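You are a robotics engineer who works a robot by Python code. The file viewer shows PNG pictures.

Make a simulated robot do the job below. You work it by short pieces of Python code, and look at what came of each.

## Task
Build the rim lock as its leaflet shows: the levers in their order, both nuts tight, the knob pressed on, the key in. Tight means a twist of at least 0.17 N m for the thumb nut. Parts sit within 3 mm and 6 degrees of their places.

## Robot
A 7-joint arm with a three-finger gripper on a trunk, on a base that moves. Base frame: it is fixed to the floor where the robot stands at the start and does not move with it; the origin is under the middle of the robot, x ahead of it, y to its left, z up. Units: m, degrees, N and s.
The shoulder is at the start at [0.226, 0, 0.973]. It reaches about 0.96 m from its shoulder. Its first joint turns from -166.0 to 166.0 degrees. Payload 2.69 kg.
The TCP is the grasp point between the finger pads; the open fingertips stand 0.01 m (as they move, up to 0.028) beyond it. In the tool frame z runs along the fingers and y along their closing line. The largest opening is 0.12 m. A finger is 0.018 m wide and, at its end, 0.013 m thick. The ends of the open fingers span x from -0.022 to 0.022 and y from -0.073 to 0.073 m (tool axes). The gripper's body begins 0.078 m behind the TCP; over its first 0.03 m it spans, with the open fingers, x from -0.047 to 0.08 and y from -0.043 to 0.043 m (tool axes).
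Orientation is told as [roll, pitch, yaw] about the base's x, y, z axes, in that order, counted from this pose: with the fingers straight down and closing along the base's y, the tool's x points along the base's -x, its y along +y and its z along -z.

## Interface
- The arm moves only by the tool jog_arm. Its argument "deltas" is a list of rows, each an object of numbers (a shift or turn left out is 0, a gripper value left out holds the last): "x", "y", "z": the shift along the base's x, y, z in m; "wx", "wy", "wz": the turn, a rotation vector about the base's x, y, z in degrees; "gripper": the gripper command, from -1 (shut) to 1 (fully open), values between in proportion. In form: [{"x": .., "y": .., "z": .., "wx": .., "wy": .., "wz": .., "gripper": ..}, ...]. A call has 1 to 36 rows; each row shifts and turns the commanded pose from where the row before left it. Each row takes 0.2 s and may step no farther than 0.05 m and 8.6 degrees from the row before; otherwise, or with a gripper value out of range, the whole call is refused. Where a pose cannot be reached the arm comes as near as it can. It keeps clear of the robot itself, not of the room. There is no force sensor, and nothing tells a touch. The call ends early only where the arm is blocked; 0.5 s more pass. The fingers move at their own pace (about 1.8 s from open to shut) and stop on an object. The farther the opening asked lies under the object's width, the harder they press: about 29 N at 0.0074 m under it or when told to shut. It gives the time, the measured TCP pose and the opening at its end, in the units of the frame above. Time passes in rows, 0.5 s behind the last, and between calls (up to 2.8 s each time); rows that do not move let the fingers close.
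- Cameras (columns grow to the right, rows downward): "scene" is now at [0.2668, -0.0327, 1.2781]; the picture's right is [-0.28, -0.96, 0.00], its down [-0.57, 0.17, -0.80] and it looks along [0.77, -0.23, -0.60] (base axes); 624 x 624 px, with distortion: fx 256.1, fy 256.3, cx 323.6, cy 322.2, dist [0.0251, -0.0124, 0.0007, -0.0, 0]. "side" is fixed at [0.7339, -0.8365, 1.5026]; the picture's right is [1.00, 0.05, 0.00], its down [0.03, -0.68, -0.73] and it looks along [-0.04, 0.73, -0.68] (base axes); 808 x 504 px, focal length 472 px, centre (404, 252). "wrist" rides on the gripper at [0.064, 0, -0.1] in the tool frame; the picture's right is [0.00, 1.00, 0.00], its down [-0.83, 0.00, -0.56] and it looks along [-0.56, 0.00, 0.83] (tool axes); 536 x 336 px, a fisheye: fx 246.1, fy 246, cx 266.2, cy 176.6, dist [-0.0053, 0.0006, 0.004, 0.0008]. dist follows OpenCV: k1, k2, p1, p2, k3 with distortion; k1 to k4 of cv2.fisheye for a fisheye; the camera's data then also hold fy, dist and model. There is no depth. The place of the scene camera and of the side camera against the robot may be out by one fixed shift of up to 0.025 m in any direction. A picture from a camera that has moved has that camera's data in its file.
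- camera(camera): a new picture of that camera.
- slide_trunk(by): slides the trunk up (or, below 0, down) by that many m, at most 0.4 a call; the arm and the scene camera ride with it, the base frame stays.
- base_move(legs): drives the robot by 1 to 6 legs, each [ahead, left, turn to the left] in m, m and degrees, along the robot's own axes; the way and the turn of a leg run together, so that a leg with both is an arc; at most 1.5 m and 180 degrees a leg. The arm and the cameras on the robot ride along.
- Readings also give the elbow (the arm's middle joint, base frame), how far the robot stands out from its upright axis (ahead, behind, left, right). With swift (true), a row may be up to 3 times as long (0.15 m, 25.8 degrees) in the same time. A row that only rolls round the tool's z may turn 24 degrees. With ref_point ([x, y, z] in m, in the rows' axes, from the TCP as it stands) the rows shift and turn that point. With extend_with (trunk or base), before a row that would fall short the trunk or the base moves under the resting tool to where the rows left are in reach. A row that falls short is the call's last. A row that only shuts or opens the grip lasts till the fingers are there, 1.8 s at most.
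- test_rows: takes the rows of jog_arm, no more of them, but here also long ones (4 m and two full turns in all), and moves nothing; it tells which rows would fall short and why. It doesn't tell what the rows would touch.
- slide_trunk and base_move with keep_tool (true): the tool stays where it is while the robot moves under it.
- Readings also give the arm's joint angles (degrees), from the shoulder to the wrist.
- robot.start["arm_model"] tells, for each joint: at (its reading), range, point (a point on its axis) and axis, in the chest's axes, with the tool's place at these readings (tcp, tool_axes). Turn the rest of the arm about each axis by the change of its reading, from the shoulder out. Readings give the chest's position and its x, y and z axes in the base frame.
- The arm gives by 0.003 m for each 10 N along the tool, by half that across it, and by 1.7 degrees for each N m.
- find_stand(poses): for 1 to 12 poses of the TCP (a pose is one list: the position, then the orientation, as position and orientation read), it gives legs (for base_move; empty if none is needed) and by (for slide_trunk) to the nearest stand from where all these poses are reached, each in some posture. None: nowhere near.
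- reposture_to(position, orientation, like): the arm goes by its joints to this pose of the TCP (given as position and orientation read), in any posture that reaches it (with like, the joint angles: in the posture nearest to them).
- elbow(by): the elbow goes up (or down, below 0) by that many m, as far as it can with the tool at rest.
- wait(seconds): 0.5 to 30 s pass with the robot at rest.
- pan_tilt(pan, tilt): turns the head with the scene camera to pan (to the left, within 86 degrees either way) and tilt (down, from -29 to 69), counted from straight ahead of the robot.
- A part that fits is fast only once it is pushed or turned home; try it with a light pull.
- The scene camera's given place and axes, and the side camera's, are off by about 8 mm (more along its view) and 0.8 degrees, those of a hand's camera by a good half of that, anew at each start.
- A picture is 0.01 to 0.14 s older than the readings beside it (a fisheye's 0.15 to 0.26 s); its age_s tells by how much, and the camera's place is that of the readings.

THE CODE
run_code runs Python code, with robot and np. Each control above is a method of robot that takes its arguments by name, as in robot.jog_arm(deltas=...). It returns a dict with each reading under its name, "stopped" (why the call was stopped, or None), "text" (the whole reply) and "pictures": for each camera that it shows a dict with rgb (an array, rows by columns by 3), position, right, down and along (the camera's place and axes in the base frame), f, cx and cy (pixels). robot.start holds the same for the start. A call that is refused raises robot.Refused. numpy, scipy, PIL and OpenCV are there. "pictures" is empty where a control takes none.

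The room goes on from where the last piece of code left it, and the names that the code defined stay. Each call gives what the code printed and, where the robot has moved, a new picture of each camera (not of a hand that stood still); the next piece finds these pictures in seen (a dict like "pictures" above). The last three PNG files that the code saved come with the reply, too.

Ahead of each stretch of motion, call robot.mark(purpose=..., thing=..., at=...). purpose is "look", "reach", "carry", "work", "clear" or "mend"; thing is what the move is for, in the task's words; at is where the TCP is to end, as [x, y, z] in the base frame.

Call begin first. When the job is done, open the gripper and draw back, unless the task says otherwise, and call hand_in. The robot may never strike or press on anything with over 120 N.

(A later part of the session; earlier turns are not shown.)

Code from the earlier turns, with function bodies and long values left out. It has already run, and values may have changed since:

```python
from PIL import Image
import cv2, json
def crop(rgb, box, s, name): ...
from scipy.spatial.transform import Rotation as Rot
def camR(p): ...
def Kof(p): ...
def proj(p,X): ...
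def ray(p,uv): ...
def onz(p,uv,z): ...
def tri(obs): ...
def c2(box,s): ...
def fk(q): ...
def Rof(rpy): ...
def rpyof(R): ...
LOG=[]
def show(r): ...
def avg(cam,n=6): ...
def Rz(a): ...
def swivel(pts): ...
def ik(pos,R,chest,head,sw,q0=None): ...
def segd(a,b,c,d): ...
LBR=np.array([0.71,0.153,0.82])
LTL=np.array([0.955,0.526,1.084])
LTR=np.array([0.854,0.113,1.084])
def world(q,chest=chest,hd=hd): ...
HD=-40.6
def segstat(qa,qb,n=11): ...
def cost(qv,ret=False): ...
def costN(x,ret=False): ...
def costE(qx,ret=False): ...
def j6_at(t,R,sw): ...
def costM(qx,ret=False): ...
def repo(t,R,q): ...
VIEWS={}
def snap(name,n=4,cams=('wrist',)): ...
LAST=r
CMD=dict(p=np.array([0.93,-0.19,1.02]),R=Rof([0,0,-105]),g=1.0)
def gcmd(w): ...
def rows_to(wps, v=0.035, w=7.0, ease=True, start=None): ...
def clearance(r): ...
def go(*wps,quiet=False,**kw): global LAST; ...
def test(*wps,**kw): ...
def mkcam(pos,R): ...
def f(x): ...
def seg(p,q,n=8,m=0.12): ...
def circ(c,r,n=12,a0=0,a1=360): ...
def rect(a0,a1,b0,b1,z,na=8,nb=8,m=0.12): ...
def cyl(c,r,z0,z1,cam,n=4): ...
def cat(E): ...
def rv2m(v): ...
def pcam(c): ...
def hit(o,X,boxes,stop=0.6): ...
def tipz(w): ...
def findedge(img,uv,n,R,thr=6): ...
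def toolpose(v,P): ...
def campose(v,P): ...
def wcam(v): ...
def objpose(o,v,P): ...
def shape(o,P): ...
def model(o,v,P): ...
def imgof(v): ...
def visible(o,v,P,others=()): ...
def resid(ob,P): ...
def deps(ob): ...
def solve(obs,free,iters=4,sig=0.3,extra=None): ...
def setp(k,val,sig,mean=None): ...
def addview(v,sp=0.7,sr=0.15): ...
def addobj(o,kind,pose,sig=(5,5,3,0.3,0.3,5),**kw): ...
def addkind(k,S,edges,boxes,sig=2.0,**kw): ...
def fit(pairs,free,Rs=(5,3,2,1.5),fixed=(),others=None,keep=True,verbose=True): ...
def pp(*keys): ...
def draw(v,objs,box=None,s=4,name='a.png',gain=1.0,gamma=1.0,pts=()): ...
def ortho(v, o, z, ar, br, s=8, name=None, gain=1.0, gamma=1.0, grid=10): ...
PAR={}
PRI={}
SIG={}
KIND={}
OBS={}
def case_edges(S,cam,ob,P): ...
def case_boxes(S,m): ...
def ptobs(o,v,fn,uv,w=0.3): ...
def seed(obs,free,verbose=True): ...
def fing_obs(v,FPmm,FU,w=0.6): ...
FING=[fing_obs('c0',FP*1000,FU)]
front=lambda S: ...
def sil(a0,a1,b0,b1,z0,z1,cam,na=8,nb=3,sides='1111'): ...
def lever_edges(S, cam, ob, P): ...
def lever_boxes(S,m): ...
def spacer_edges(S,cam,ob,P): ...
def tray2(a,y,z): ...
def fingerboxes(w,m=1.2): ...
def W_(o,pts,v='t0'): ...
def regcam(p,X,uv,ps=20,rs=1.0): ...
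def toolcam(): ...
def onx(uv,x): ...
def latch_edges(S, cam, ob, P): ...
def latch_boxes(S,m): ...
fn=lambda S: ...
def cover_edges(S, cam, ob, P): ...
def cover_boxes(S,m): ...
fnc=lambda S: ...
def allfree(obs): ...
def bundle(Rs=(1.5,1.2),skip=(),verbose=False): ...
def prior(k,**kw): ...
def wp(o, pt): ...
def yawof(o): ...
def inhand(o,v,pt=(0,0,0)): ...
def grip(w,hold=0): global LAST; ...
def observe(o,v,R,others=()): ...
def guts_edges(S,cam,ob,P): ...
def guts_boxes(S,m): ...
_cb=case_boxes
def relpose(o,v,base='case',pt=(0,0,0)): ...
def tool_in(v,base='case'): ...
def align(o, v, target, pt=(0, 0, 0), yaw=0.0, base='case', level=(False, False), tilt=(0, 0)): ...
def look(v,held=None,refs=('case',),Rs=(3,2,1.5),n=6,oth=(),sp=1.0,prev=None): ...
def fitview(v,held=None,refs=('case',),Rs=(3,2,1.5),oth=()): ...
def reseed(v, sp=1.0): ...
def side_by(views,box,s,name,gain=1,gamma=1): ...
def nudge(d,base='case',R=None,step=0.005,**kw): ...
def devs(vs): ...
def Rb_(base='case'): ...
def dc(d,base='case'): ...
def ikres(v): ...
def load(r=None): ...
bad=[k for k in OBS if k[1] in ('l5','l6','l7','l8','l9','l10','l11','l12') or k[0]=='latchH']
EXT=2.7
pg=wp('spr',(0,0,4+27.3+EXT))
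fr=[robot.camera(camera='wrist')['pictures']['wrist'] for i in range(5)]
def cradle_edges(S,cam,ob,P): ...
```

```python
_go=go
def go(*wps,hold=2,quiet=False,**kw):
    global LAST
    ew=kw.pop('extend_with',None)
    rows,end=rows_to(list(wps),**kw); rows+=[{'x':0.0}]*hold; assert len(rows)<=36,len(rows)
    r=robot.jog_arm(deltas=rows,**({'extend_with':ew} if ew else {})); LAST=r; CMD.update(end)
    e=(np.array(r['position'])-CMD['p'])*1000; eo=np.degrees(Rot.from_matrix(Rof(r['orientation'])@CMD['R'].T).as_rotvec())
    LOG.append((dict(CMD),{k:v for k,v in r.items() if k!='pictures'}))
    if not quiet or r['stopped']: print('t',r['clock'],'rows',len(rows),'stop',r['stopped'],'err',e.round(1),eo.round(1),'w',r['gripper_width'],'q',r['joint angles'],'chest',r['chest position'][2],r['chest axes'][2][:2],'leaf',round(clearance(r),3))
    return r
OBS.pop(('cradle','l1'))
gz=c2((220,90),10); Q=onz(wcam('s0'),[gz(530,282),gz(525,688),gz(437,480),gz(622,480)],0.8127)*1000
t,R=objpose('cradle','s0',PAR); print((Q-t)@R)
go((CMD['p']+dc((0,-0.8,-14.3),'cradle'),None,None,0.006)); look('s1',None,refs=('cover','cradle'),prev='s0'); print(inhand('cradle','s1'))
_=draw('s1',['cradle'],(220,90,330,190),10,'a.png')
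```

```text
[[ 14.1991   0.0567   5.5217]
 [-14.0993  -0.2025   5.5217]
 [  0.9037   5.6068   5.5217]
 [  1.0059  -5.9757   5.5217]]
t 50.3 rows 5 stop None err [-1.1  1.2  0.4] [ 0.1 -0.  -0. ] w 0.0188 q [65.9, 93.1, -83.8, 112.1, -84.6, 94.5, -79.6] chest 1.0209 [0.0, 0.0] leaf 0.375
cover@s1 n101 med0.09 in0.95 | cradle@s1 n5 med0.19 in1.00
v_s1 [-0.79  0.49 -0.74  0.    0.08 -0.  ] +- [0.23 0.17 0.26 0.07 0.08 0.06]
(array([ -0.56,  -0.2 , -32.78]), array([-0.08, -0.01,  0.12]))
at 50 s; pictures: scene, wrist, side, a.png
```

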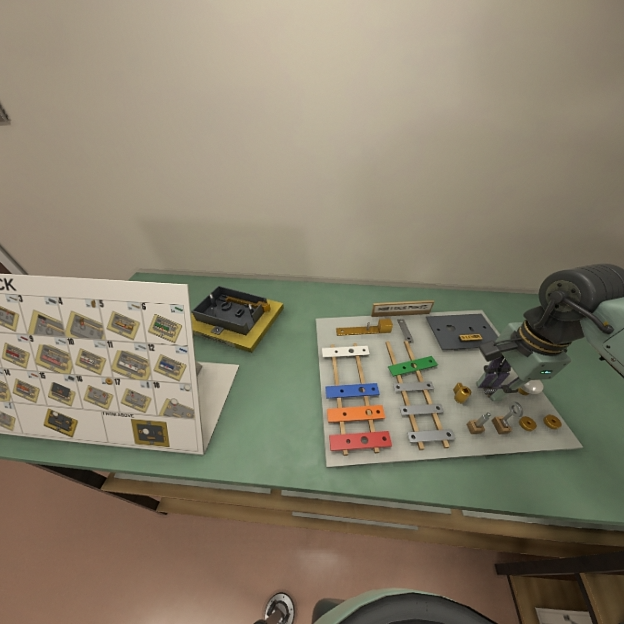

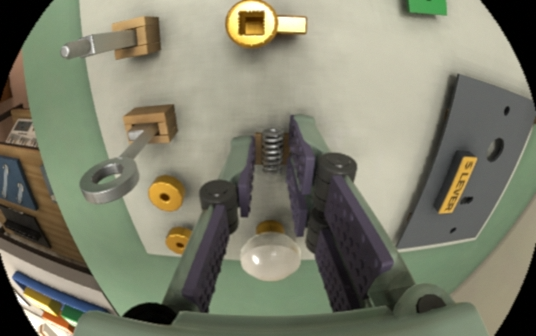

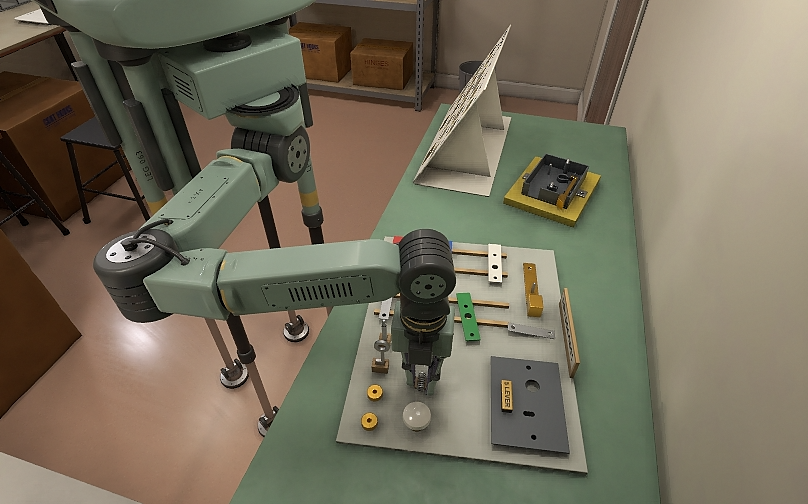

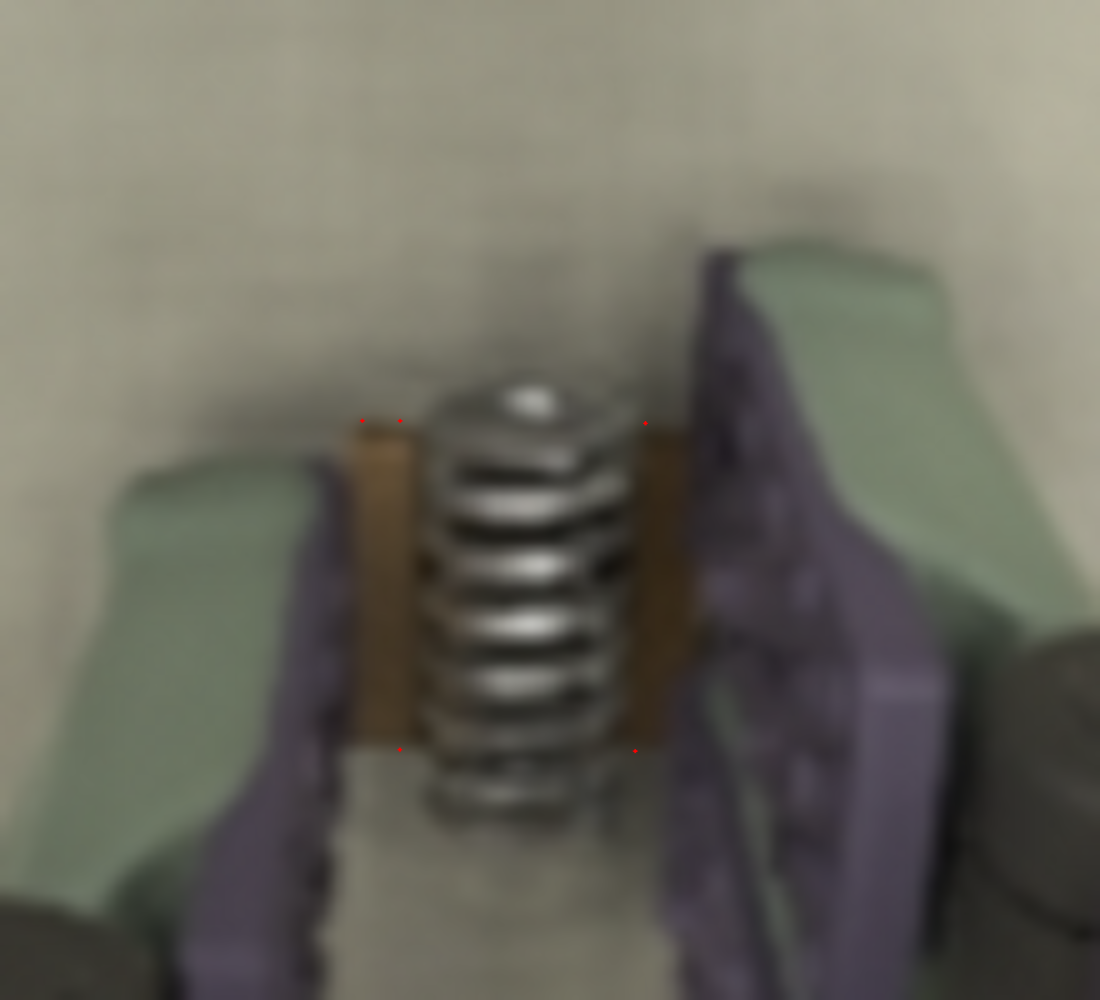

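```python
go((CMD['p']+[0,0,-0.0011],None,None),hold=0,quiet=True)
grip(0.006,hold=1); look('s2',None,refs=('cover',),prev='s1'); print(inhand('cradle','s2'),LAST['chest axes'][2])
side_by(['s1','s2'],(235,105,315,185),9,'a.png')
```

```text
t 51.8 grip 0.012 None err [-1.1  1.3  1. ]
cover@s2 n101 med0.12 in0.95
v_s2 [-0.81  0.44 -0.09 -0.06  0.    0.02] +- [0.24 0.28 0.29 0.08 0.08 0.1 ]
(array([ -0.49,  -0.17, -32.33]), array([ 0.  , -0.06,  0.1 ])) [-0.0001, 0.0001, 1.0]
at 52 s; pictures: scene, wrist, side, a.png
```

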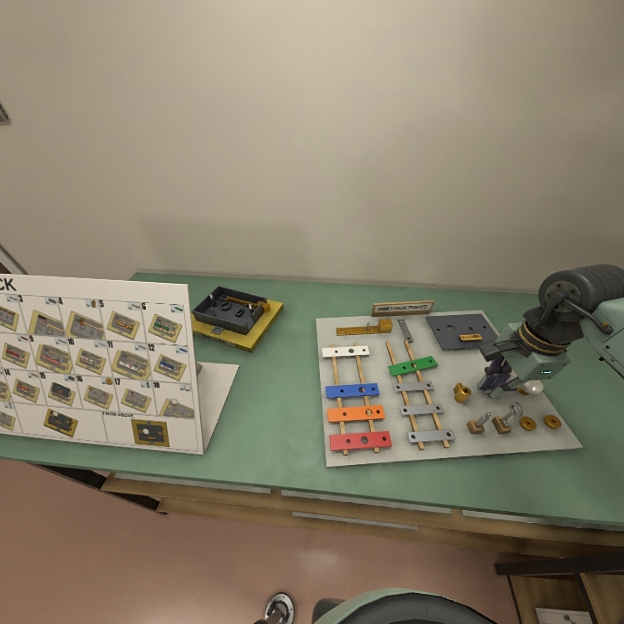

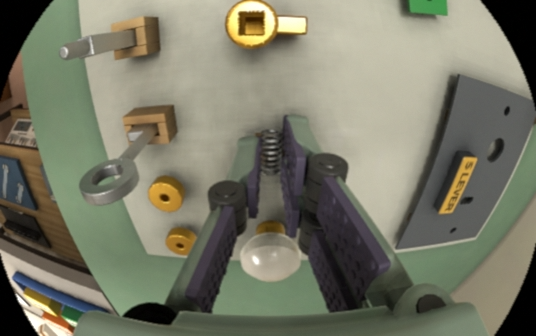

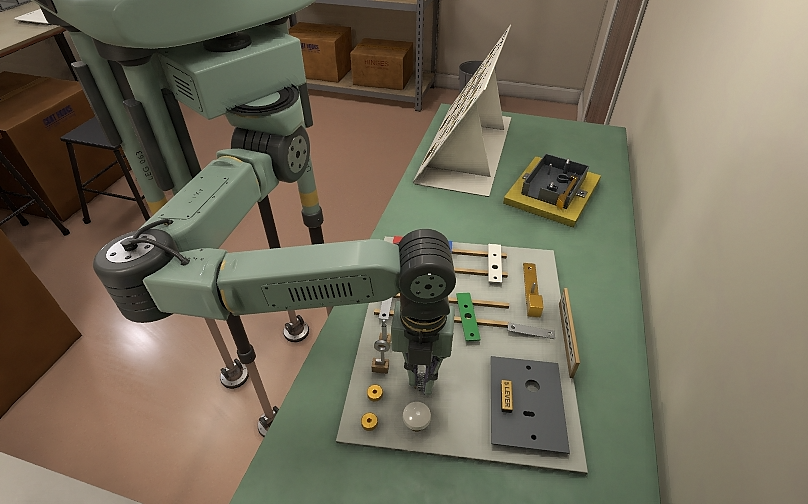

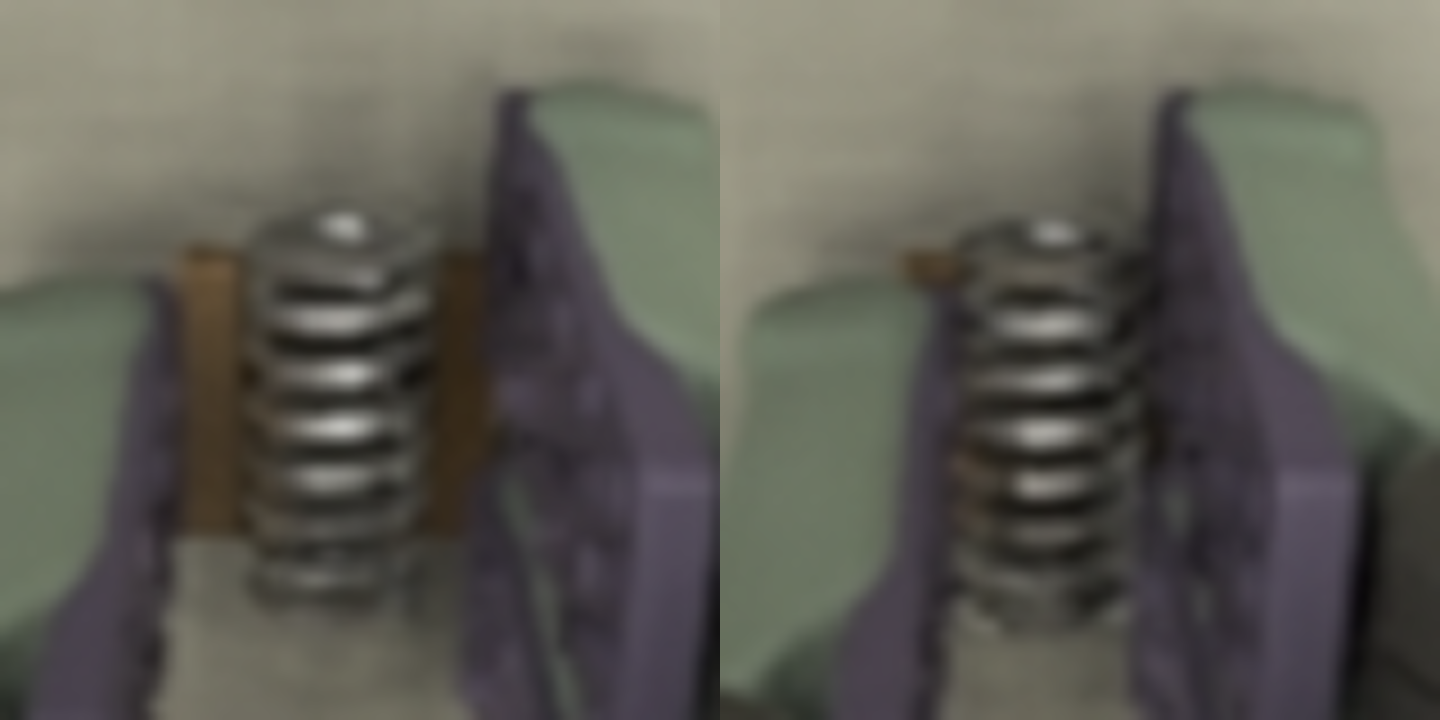

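```python
ph=wp('case',(56.6,-38.2,70))-np.array([0.3,1.3,-0.7])/1000
p0=CMD['p'].copy()
path=[(p0+[0,0,0.012],None,None,0.012),(p0+[0.012,0.015,0.065],None,None,0.035),((0.93,-0.2,0.93),-105,None,0.045),(wp('case',(0,-40,92)),-117,None,0.045),(wp('case',(42,-39,85)),yawof('case'),None,0.03),(ph,None,None,0.012)]
test(*path)
ch=np.array(LAST['chest position'])
for sw in (-70,-90,-110):
  for pt in (wp('case',(42,-39,85)),ph,wp('case',(56.6,-38.2,59))):
    q,e,s,P=ik(pt,Rof([0,0,-119]),ch,HD,sw,[-25,105,-95,50,-74,92,-10]); print(sw,q.round(0),round(e,4),P[3].round(3),round(min(segd(P[i],P[j],a,b) for i,j in((1,3),(3,5)) for a,b in((LTR,LBR),(LTR,LTL))),3))
```

```text
every row is in reach
-70 [ -39.  106. -105.   41.  -68.   93.  -24.] 0.0 [ 0.815 -0.044  1.113] 0.119
-70 [ -42.  104. -106.   36.  -68.   92.  -25.] 0.0 [ 0.817 -0.024  1.101] 0.102
-70 [ -42.  104. -107.   37.  -69.   91.  -25.] 0.0 [ 0.818 -0.025  1.096] 0.102
-90 [-38.  99. -86.  41. -86.  99. -22.] 0.0 [ 0.822 -0.048  1.082] 0.119
-90 [-41.  98. -87.  36. -87.  98. -24.] 0.0 [ 0.822 -0.027  1.075] 0.103
-90 [-41.  97. -88.  37. -88.  97. -24.] 0.0 [ 0.823 -0.029  1.069] 0.104
-110 [ -40.   93.  -68.   41. -105.  106.  -23.] 0.0 [ 0.826 -0.041  1.051] 0.115
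-110 [ -43.   92.  -68.   36. -106.  104.  -25.] 0.0 [ 0.824 -0.022  1.049] 0.101
-110 [ -42.   91.  -69.   37. -107.  104.  -24.] 0.0 [ 0.825 -0.023  1.042] 0.104
at 52 s; pictures: scene, wrist, side
```

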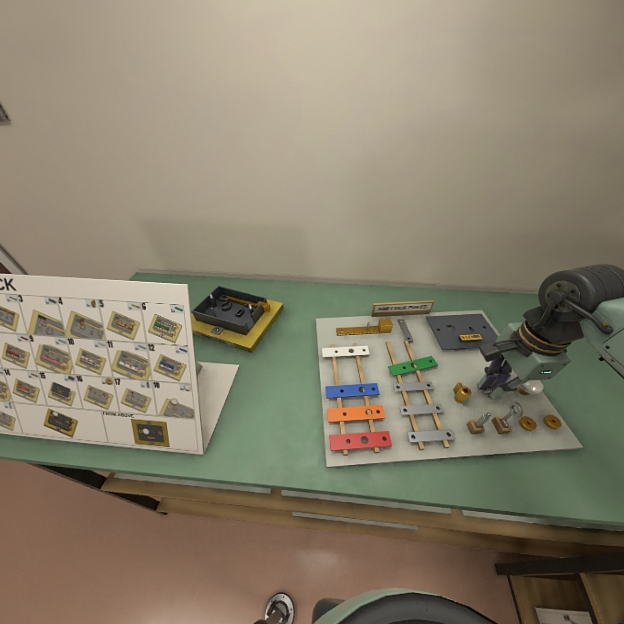

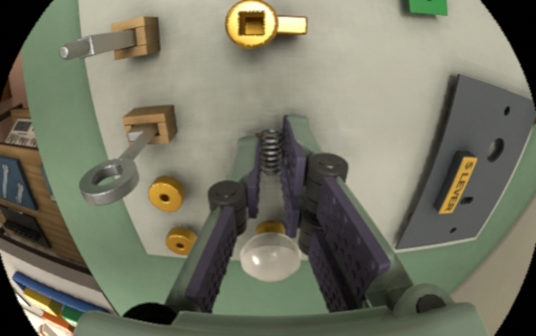

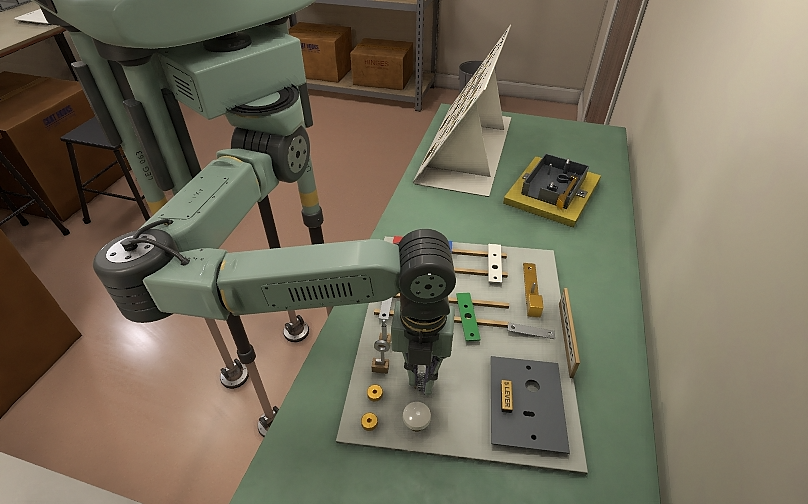

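```python
robot.mark(purpose='carry',thing='spring',at=[float(v) for v in wp('case',(56.6,-38.2,60))])
go(*path); 
def spring_boxes(S,m): return [(-14.5-m,14.5+m,-6-m,6+m,-6-m,6+m)]
addkind('spring',dict(r=(5.9,.3)),lambda S,cam,ob,P:[seg((-11,y,0),(11,y,0),8) for y in (S['r'],-S['r'])],spring_boxes)
addobj('springH','spring',[-0.5,0,-26.3,0,0,0],sig=(0,0,0,0,0,0),held=True)
look('s3',None,oth=('springH','latchC'),Rs=(4,3,2,1.5)); print(tool_in('s3'))
_=draw('s3',['case','latchC'],(130,60,390,260),5,'a.png',gamma=0.7,pts=W_('case',[(a,y,6) for a in (46,65) for y in (-31.6,-45)]))
```

```text
t 56.6 rows 23 stop None err [ 0.2  1.8 -1. ] [-0.2 -0.1  0.3] w 0.012 q [-41.4, 101.4, -96.7, 36.3, -78.1, 95.3, -24.3] chest 1.0209 [0.0, 0.0] leaf 0.103
case@s3 n105 med0.16 in0.91
v_s3 [-1.1   0.97 -1.18  0.01 -0.11  0.07] +- [0.14 0.16 0.15 0.09 0.08 0.06]
(array([ 55.63, -37.13,  69.52]), array([-0.13, -0.04,  0.07]))
at 57 s; pictures: scene, wrist, side, a.png
```

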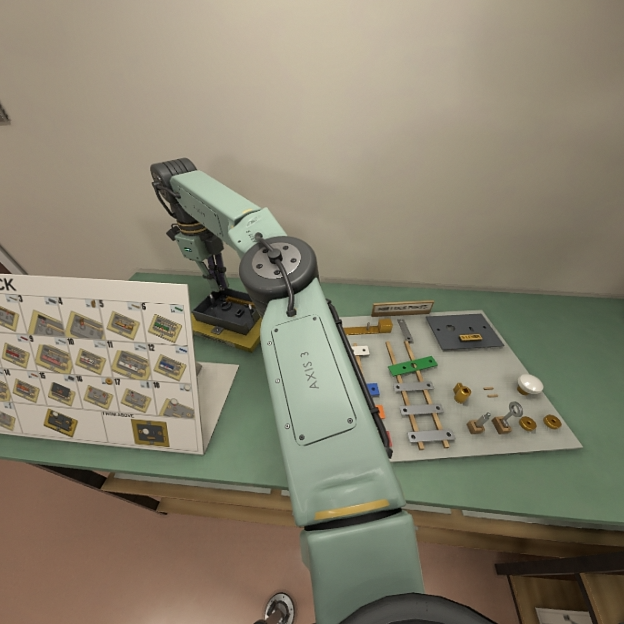

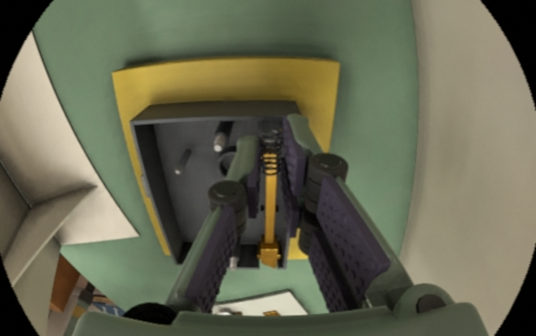

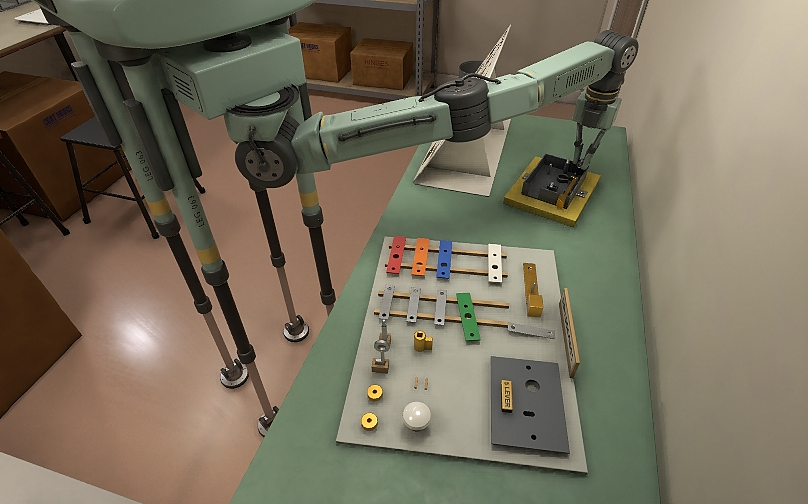

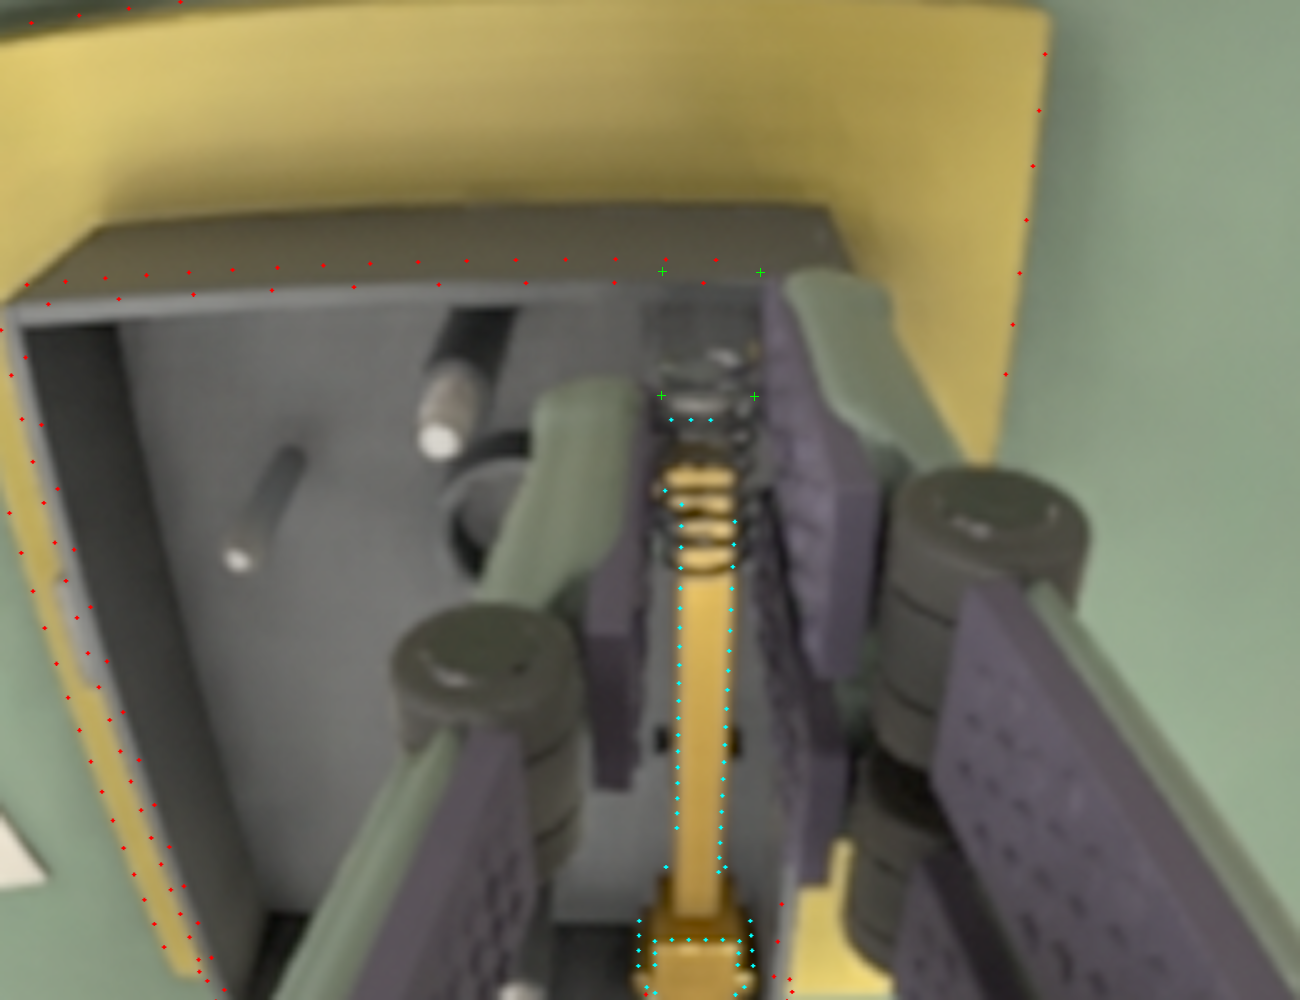

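```python
_ce=case_edges
def case_edges2(S,cam,ob,P):
    L,W=S['L'],S['W']; z=S['jz']
    return _ce(S,cam,ob,P)+[seg((L,-W,z),(L,W,z),14,.06),seg((-L,W,z),(L,W,z),12,.06),seg((-L,-W,z),(L,-W,z),12,.06)]
KIND['case']['edges']=case_edges2
KIND['case']['boxes']=lambda S,m:[tuple(b[:4])+(b[4]-1,b[5]) for b in _cb(S,m)[:-2]]+([(-64,-54,-11,-1,0,44),(54,64,-11,-1,0,44)] if m<0 else [])
_=draw('s3',['case','guts'],(100,45,370,280),5,'a.png',gamma=0.7)
```

```text
at 57 s; pictures: a.png
```

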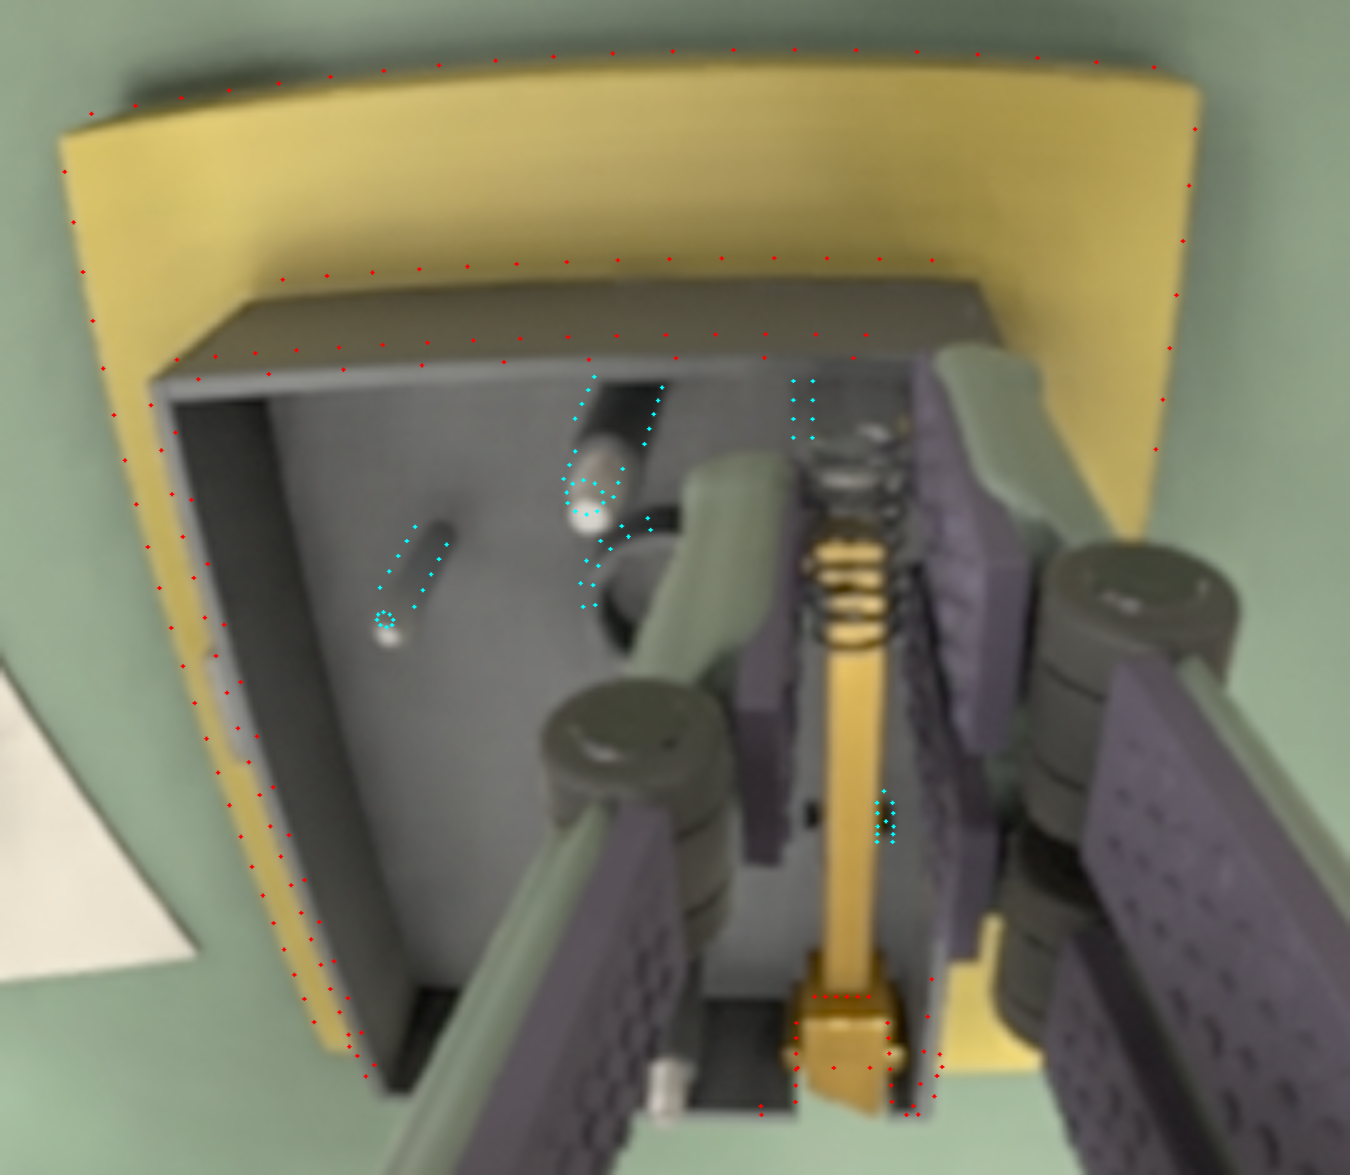

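```python
gq=c2((100,45),5)
seed([ptobs('case','s3',lambda S:[(S['L'],S['W'],S['H']),(S['L'],-S['W'],S['jz']),(S['L'],S['W'],S['jz']),(-S['L'],-S['W'],S['H']),(-S['L'],S['W'],S['H']),(60.1,-6,43.1)],[gq(150,381),gq(977,281),gq(249,302),gq(931,1119),gq(379,1099),gq(590,516)],1)],['v_s3'])
for v,m in dict(t0=(0,0,0),c0=(-.5,-1.9,.66),c1=(-.57,-1.5,1.0),l0=(.8,2,.44),l1=(.18,1.76,.92),l2=(0,0,.6),l3=(0,0,0),l4=(-.33,-1,.66),s0=(.33,.5,1.2)).items():
    PRI['v_'+v][0][:3]=m; PRI['v_'+v][1][:3]=1.1 if v!='t0' else 1.5
for v in ('s1','s3'): PRI['v_'+v][1][:3]=0.7
OBS.pop(('cover','s2'),None); PRI['v_l13'][0][2]=2.3; OBS.pop(('green','s0'),None)
OTH={'s3':['case','springH','latchC','guts'],'l4':['case','latchH'],'l13':['case','latchC'],'c0':['case'],'c1':['case']}
fit([('case','s3'),('guts','s3')],['v_s3'],Rs=(1.5,1.2),others=OTH)
def bundle(Rs=(1.5,1.2),verbose=False):
    pairs=list(OBS); fr=allfree([OBS[k] for k in pairs]+FING)
    fit(pairs,fr,Rs=Rs,fixed=FING,verbose=verbose,others=OTH); return fr
fr=bundle(verbose=True); pp(*[k for k in fr if k[0] in 'hv'],'o_case','s_case','s_guts','o_cover','o_white','o_cradle','s_lever'); print(tool_in('s3'),tool_in('l13'))
PAR['o_latchC'][:]=[-71.8,-38.6,0,0,0,0]; PRI['o_latchC'][1][:]=(2,1,1,.5,.5,1)
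fit([('latchC','s3'),('latchC','l13')],['o_latchC'],Rs=(2,1.5),others=OTH,keep=False); pp('o_latchC')
_=draw('s3',['case','guts','latchC'],(100,45,370,280),5,'a.png',gamma=0.7)
```

```text
[3.5]
case@s3 n112 med0.17 in0.92 | guts@s3 n40 med0.31 in0.65
case@c0 n159 med0.10 in1.00 | case@c1 n223 med0.10 in0.96 | red@t0 n86 med0.12 in0.95 | orange@t0 n86 med0.13 in0.98 | orange@c0 n65 med0.19 in0.92 | blue@t0 n86 med0.15 in0.98 | blue@c0 n85 med0.21 in0.80 | white@t0 n86 med0.13 in0.97 | white@c0 n86 med0.14 in0.91 | green@t0 n85 med0.23 in0.84 | green@c0 n31 med0.29 in0.74 | white@c1 n20 med0.14 in1.00 | sp3@t0 n60 med0.06 in1.00 | latch@l0 n83 med0.15 in0.98 | latch@t0 n77 med0.10 in0.88 | cover@l0 n82 med0.11 in0.99 | cover@t0 n133 med0.11 in0.98 | green@l0 n19 med0.14 in0.79 | latch2@l1 n46 med0.30 in0.70 | cover@l1 n95 med0.07 in1.00 | latch2@l2 n61 med0.12 in0.89 | cover@l2 n110 med0.06 in1.00 | case@l4 n103 med0.08 in0.98 | guts@c0 n105 med0.12 in0.92 | guts@c1 n187 med0.11 in0.93 | guts@l4 n69 med0.13 in0.87 | cover@l3 n115 med0.06 in1.00 | case@l13 n107 med0.06 in1.00 | cover@s0 n108 med0.08 in0.99 | cradle@l2 n21 med0.07 in1.00 | cradle@l3 n21 med0.07 in0.95 | cradle@s0 n17 med0.10 in1.00 | cover@s1 n100 med0.09 in0.95 | cradle@s1 n5 med0.13 in1.00 | case@s3 n110 med0.11 in0.95 | guts@s3 n41 med0.24 in0.68
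he [ 1.84 -4.95  2.96 -0.54 -0.25 -0.74] +- [0.27 0.32 0.33 0.1  0.08 0.07]
v_t0 [ 0.44  1.76  0.44  0.05  0.17 -0.11] +- [0.54 0.53 0.55 0.09 0.11 0.08]
v_c0 [ 0.41 -2.27  1.18 -0.   -0.05  0.18] +- [0.43 0.43 0.4  0.08 0.08 0.07]
v_c1 [ 0.58 -1.27  1.11 -0.09 -0.12 -0.09] +- [0.44 0.41 0.42 0.08 0.08 0.07]
v_l0 [ 1.25  1.18  0.82 -0.03 -0.02  0.02] +- [0.42 0.45 0.5  0.13 0.12 0.09]
v_l1 [ 0.02 -0.52  0.26  0.04 -0.06 -0.13] +- [0.43 0.41 0.42 0.1  0.09 0.09]
v_l2 [ 0.25 -0.13 -0.34 -0.1  -0.07  0.15] +- [0.4  0.39 0.37 0.08 0.08 0.07]
v_l3 [ 0.28 -0.2  -0.51 -0.11 -0.07  0.1 ] +- [0.4  0.39 0.37 0.08 0.08 0.08]
v_l4 [ 0.3  -1.   -0.23  0.05  0.13 -0.06] +- [0.4  0.42 0.4  0.1  0.09 0.08]
v_l13 [-0.24  0.76  2.57  0.01 -0.04  0.1 ] +- [0.4  0.42 0.4  0.1  0.09 0.08]
v_s0 [-0.35  0.44  1.26  0.1   0.09 -0.09] +- [0.42 0.42 0.44 0.09 0.09 0.08]
v_s1 [-0.45  1.03 -0.02  0.06  0.03  0.02] +- [0.42 0.41 0.4  0.09 0.09 0.08]
v_s3 [-0.66 -0.44 -0.14 -0.06 -0.05  0.06] +- [0.45 0.43 0.43 0.1  0.09 0.08]
o_case [1067.39  127.09  823.54    0.     -0.05   60.86] +- [0.47 0.48 0.53 0.09 0.07 0.08]
s_case {'L': 75.0, 'W': 55.0, 'H': 30.06, 't': 2.86, 'g1': 40.31, 'g2': 13.99, 'g3': -29.01, 'g4': -47.42, 'ja0': -104.38, 'ja1': 104.59, 'jb0': -84.67, 'jb1': 84.38, 'jz': -3.49}
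s_guts {'py': -38.19, 'pg': 4.9, 'pt': 2.77, 'pa': -21.88, 'ph': 7.96, 'ry': -38.18, 'rg': 6.69, 'rt': 2.71, 'rh': 6.33, 'fa': 27.05, 'fy': -9.97, 'fh': 9.65, 'fr': 11.17, 'ft': 2.0, 'fg': 5.63, 'wa': -22.12, 'wl': 4.01, 'wy0': -10.01, 'wy1': 6.97, 'wt': 2.38, 'wh': 8.97, 'va': 34.87, 'vy': 27.16, 'vr': 2.85, 'vh': 28.62, 'vt': 1.23, 's1': 60.02, 's2': -58.11, 'sy': -6.03, 'sR': 4.76, 'sr': 3.1, 'sh': 42.58, 'st': 2.16}
o_cover [ 923.21 -446.12  818.09    0.02    0.03   85.69] +- [0.44 0.45 0.49 0.11 0.09 0.09]
o_white [ 902.91 -120.32  817.89    0.06    0.03   85.51] +- [0.46 0.5  0.57 0.15 0.13 0.14]
o_cradle [ 759.53 -418.73  807.19    0.      0.     85.8 ] +- [0.45 0.49 0.45 0.   0.   0.35]
s_lever {'D': 65.08, 'e': 10.97, 'tail': 32.89, 'w': 12.71, 't': 0.75, 'r': 3.18, 'R': 6.25, 'red': 29.23, 'orange': 47.37, 'blue': 41.22, 'white': 35.01, 'green': 23.17}
(array([ 55.92, -37.03,  69.64]), array([-0.07,  0.07,  0.14])) (array([-65.55, -35.7 ,  60.85]), array([-0.03,  0.01, -0.5 ]))
latchC@s3 n60 med0.32 in0.63 | latchC@l13 n65 med0.18 in0.89
o_latchC [-71.27 -38.8    1.05  -0.59   0.11   0.06] +- [0.33 0.11 0.55 0.32 0.43 0.1 ]
at 57 s; pictures: a.png
```

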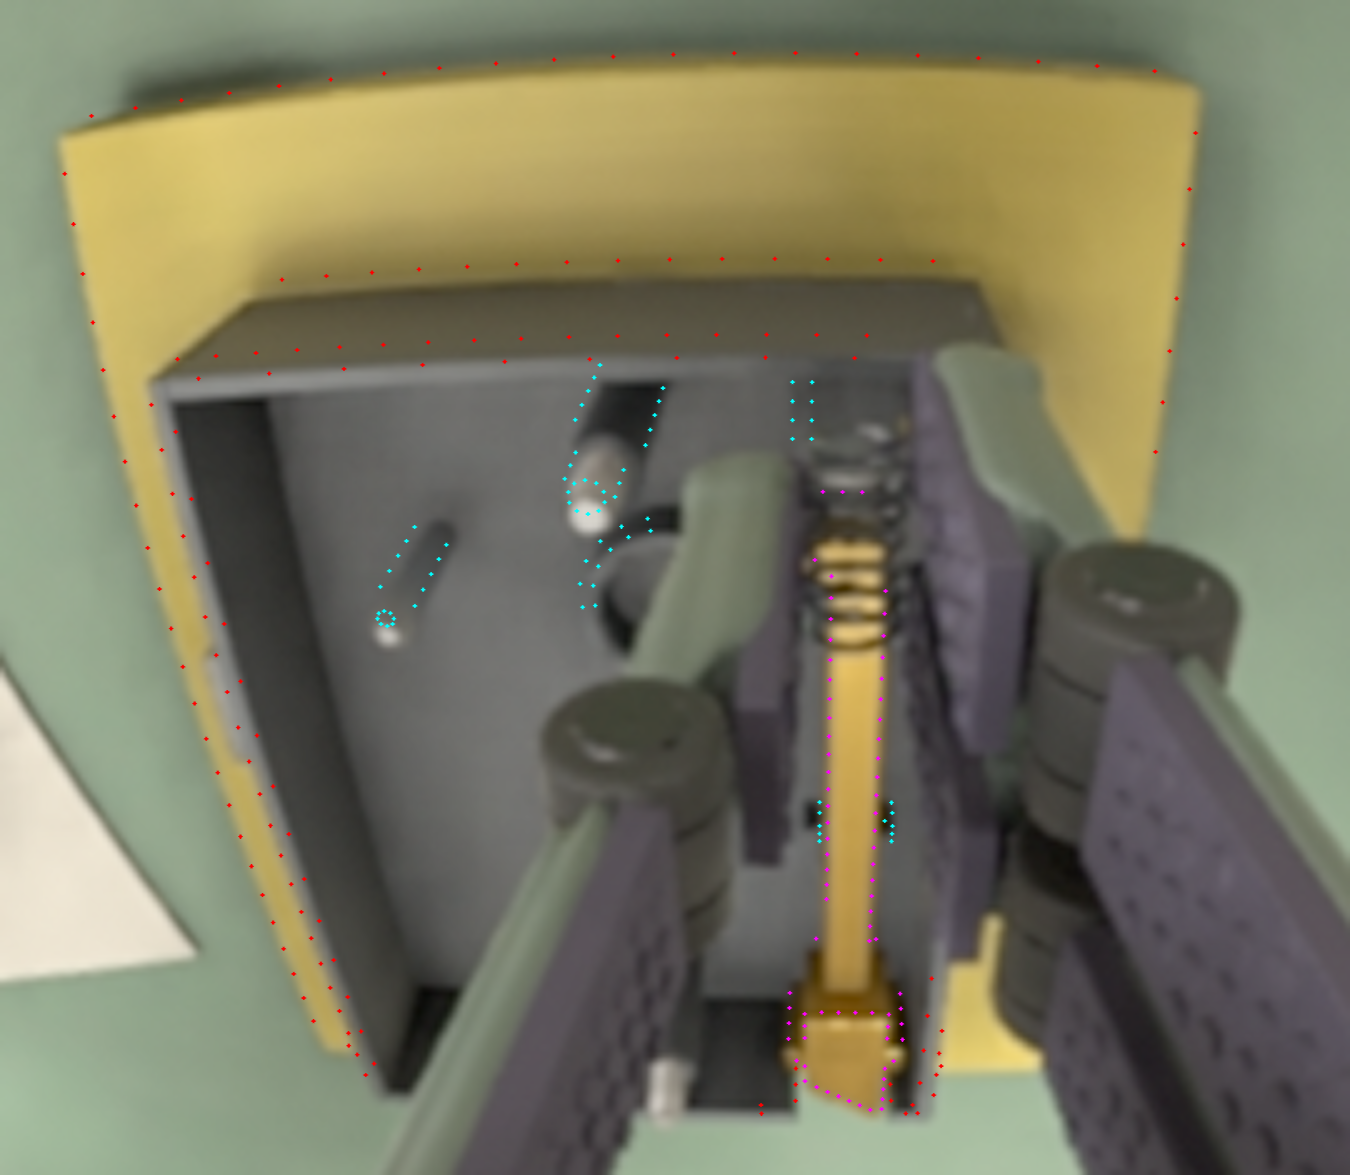

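```python
OBS.pop(('case','s3')); OBS.pop(('guts','s3')); bundle()
addview('s3',5,1.5)
ob=[ptobs('case','s3',lambda S:[(S['L'],S['W'],S['H']),(S['L'],-S['W'],S['jz']),(S['L'],S['W'],S['jz']),(-S['L'],-S['W'],S['H']),(-S['L'],S['W'],S['H']),(60.1,-6,43),(35,27.1,28.8),(S['ja1'],S['jb1'],S['jz']),(S['ja1'],S['jb0'],S['jz']),(S['ja0'],S['jb1'],S['jz'])],[gq(150,381),gq(977,281),gq(249,302),gq(931,1119),gq(379,1099),gq(590,516),gq(388,636),gq(58,137),gq(1202,92),gq(325,1052)],1)]
seed(ob,['v_s3']); print(resid(ob[0],PAR).round(1)); pp('v_s3'); print(tool_in('s3'))
_=draw('s3',['case','guts','latchC'],(100,45,370,280),5,'a.png',gamma=0.7)
```

```text
[0.6]
[-0.4  0.1  0.2 -0.1 -0.2 -0.4  0.   0.2 -0.3  0.4 -0.   0.5  0.6 -0.3  0.4 -0.1 -0.6 -0.1  0.3 -0.3]
v_s3 [ 0.01  1.93  0.13 -0.04 -0.2   0.06] +- [0.8  0.78 1.1  0.51 0.56 0.29]
(array([ 58.69, -36.72,  70.07]), array([-0.2 , -0.03,  0.12]))
at 57 s; pictures: a.png
```

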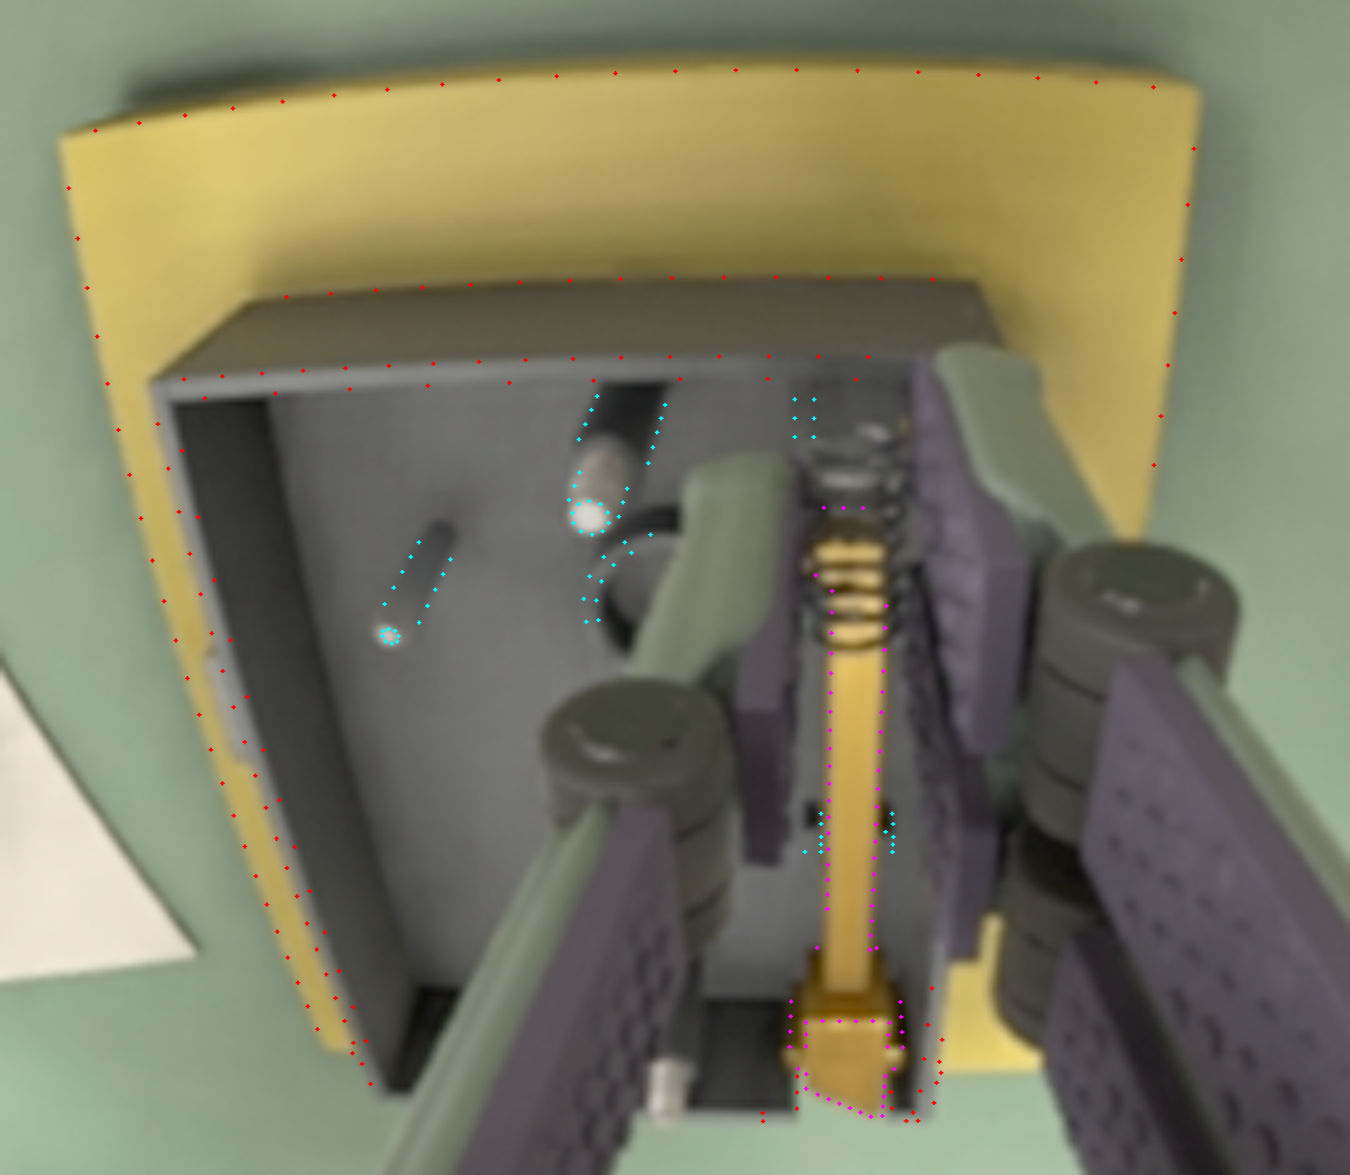

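```python
def case_edges3(S,cam,ob,P):
    E=case_edges2(S,cam,ob,P); z0=S['jz']-S['jt']; z1=S['jz']; a0,a1,b0,b1=S['ja0'],S['ja1'],S['jb0'],S['jb1']
    zz=lambda c:z0 if c else z1
    E[-7:-3]=[seg((a0,b0,zz(cam[1]<b0)),(a1,b0,zz(cam[1]<b0)),24,.04),seg((a0,b1,zz(cam[1]>b1)),(a1,b1,zz(cam[1]>b1)),24,.04),seg((a0,b0,zz(cam[0]<a0)),(a0,b1,zz(cam[0]<a0)),20,.04),seg((a1,b0,zz(cam[0]>a1)),(a1,b1,zz(cam[0]>a1)),20,.04)]
    return E
KIND['case']['edges']=case_edges3; KIND['case']['names'].append('jt'); PAR['s_case']=np.r_[PAR['s_case'],16]; PRI['s_case']=(np.r_[PRI['s_case'][0],16],np.r_[PRI['s_case'][1],3])
def coarse(v,refs,oth,key=None,rng=4,zs=(0,)):
    key=key or 'v_'+v; x0=PAR[key].copy(); img=cv2.GaussianBlur(VIEWS[v]['rgb'].astype(np.float32),(0,0),0.6)
    gx=cv2.Sobel(img,cv2.CV_32F,1,0)/8; gy=cv2.Sobel(img,cv2.CV_32F,0,1)/8; best=[]
    vis={o:visible(o,v,PAR,oth) for o in refs}
    for dz in zs:
      for dx in np.arange(-rng,rng+.01,0.6):
        for dy in np.arange(-rng,rng+.01,0.6):
            PAR[key][:3]=x0[:3]+[dx,dy,dz]; sc=0
            for o in refs:
                _,n,ok=vis[o]
                if not ok.any(): continue
                if (o,'m') not in vis: vis[(o,'m')]=model(o,v,PAR)[0]
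                t,R=objpose(o,v,PAR); cp,cR=campose(v,PAR); uv=pcam((vis[(o,'m')][ok]@R.T+t-cp)@cR).astype(np.float32)
                a=cv2.remap(gx,uv[None,:,0],uv[None,:,1],cv2.INTER_LINEAR)[0]; b=cv2.remap(gy,uv[None,:,0],uv[None,:,1],cv2.INTER_LINEAR)[0]
                sc+=np.minimum(np.linalg.norm(a*n[ok,:1]+b*n[ok,1:],axis=1),35).sum()
            best.append((sc,dx,dy,dz))
    b=max(best); PAR[key][:3]=x0[:3]+b[1:]
def fitview(v,held=None,refs=('case',),Rs=(2,1.5,1.2),oth=(),zs=(-1.5,0,1.5)):
    o={v:list(refs)+([held] if held else [])+list(oth)}; OTH[v]=o[v]
    coarse(v,refs,o[v],zs=zs); fit([(q,v) for q in refs],['v_'+v],Rs=Rs,others=o)
    if held: fit([(held,v)],['o_'+held],Rs=(2.5,1.5,1.2),others={v:[]},keep=False); pp('o_'+held)
    pp('v_'+v)
def look(v,held=None,refs=('case',),Rs=(2,1.5,1.2),n=4,oth=(),sp=1.3,prev=None):
    snap(v,n); addview(v,sp,0.2); d=(np.array(LAST['position'])-CMD['p'])*1000
    if np.abs(d).max()>3: PAR['v_'+v][:3]=np.where(np.abs(d)>3,d,0); PRI['v_'+v][0][:3]=PAR['v_'+v][:3]; PRI['v_'+v][1][3:]=0.5
    fitview(v,held,refs,Rs,oth)
addview('s3',1.3,0.2); fitview('s3',None,('case','guts'),oth=('springH','latchC')); fr=bundle(); pp('he','o_case','s_case','s_guts','v_s3','v_l13','v_c1'); print(tool_in('s3'))
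p,R=align('springH','s3',(56.0,-38.2,34.2),yaw=None)
go((p+[0,0,0.006],R,None,0.005),(p,None,None,0.004)); look('s4',None,('case','guts'),oth=('springH','latchC')); print(relpose('springH','s4'),tool_in('s4'))
_=draw('s4',['case','guts','springH'],(200,90,330,200),9,'a.png',gamma=0.7)
```

```text
case@s3 n128 med0.08 in0.98 | guts@s3 n59 med0.13 in0.85
v_s3 [ 0.11  1.69 -0.34 -0.13 -0.08  0.05] +- [0.09 0.1  0.13 0.07 0.06 0.04]
he [ 1.84 -4.98  2.97 -0.55 -0.25 -0.75] +- [0.27 0.32 0.33 0.1  0.08 0.08]
o_case [1066.99  126.63  823.41    0.01   -0.04   60.87] +- [0.54 0.53 0.57 0.09 0.07 0.08]
s_case {'L': 74.99, 'W': 55.0, 'H': 30.1, 't': 2.86, 'g1': 40.31, 'g2': 13.99, 'g3': -29.02, 'g4': -47.43, 'ja0': -104.5, 'ja1': 105.17, 'jb0': -84.77, 'jb1': 84.5, 'jz': -3.68, 'jt': 17.77}
s_guts {'py': -38.24, 'pg': 4.86, 'pt': 2.86, 'pa': -21.89, 'ph': 8.07, 'ry': -38.25, 'rg': 6.68, 'rt': 2.72, 'rh': 6.18, 'fa': 27.07, 'fy': -10.01, 'fh': 9.61, 'fr': 11.17, 'ft': 1.99, 'fg': 5.64, 'wa': -22.1, 'wl': 4.01, 'wy0': -10.01, 'wy1': 6.98, 'wt': 2.38, 'wh': 8.97, 'va': 35.06, 'vy': 27.11, 'vr': 2.86, 'vh': 29.2, 'vt': 1.29, 's1': 60.08, 's2': -58.1, 'sy': -6.01, 'sR': 4.72, 'sr': 3.13, 'sh': 42.63, 'st': 2.14}
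v_s3 [ 0.16  1.44 -0.28 -0.09 -0.08  0.04] +- [0.53 0.5  0.51 0.1  0.1  0.08]
v_l13 [-0.6   0.33  2.53  0.   -0.06  0.11] +- [0.46 0.48 0.45 0.1  0.09 0.08]
v_c1 [ 0.21 -1.69  1.08 -0.07 -0.11 -0.08] +- [0.51 0.47 0.47 0.08 0.08 0.07]
(array([ 58.55, -36.96,  69.63]), array([-0.12,  0.08,  0.11]))
t 57.6 rows 5 stop None err [-0.4  1.1 -1.4] [-0.2 -0.1  0.3] w 0.012 q [-40.6, 100.8, -96.8, 37.6, -78.2, 94.5, -23.9] chest 1.0209 [0.0, 0.0] leaf 0.106
case@s4 n127 med0.09 in0.98 | guts@s4 n65 med0.15 in1.00
v_s4 [ 0.11  1.26 -0.38 -0.11 -0.11  0.05] +- [0.08 0.08 0.12 0.07 0.06 0.04]
(array([ 55.82, -38.26,  34.1 ]), array([-0.15,  0.09,  0.12])) (array([ 56.36, -38.19,  60.4 ]), array([-0.15,  0.09,  0.12]))
at 58 s; pictures: scene, wrist, side, a.png
```

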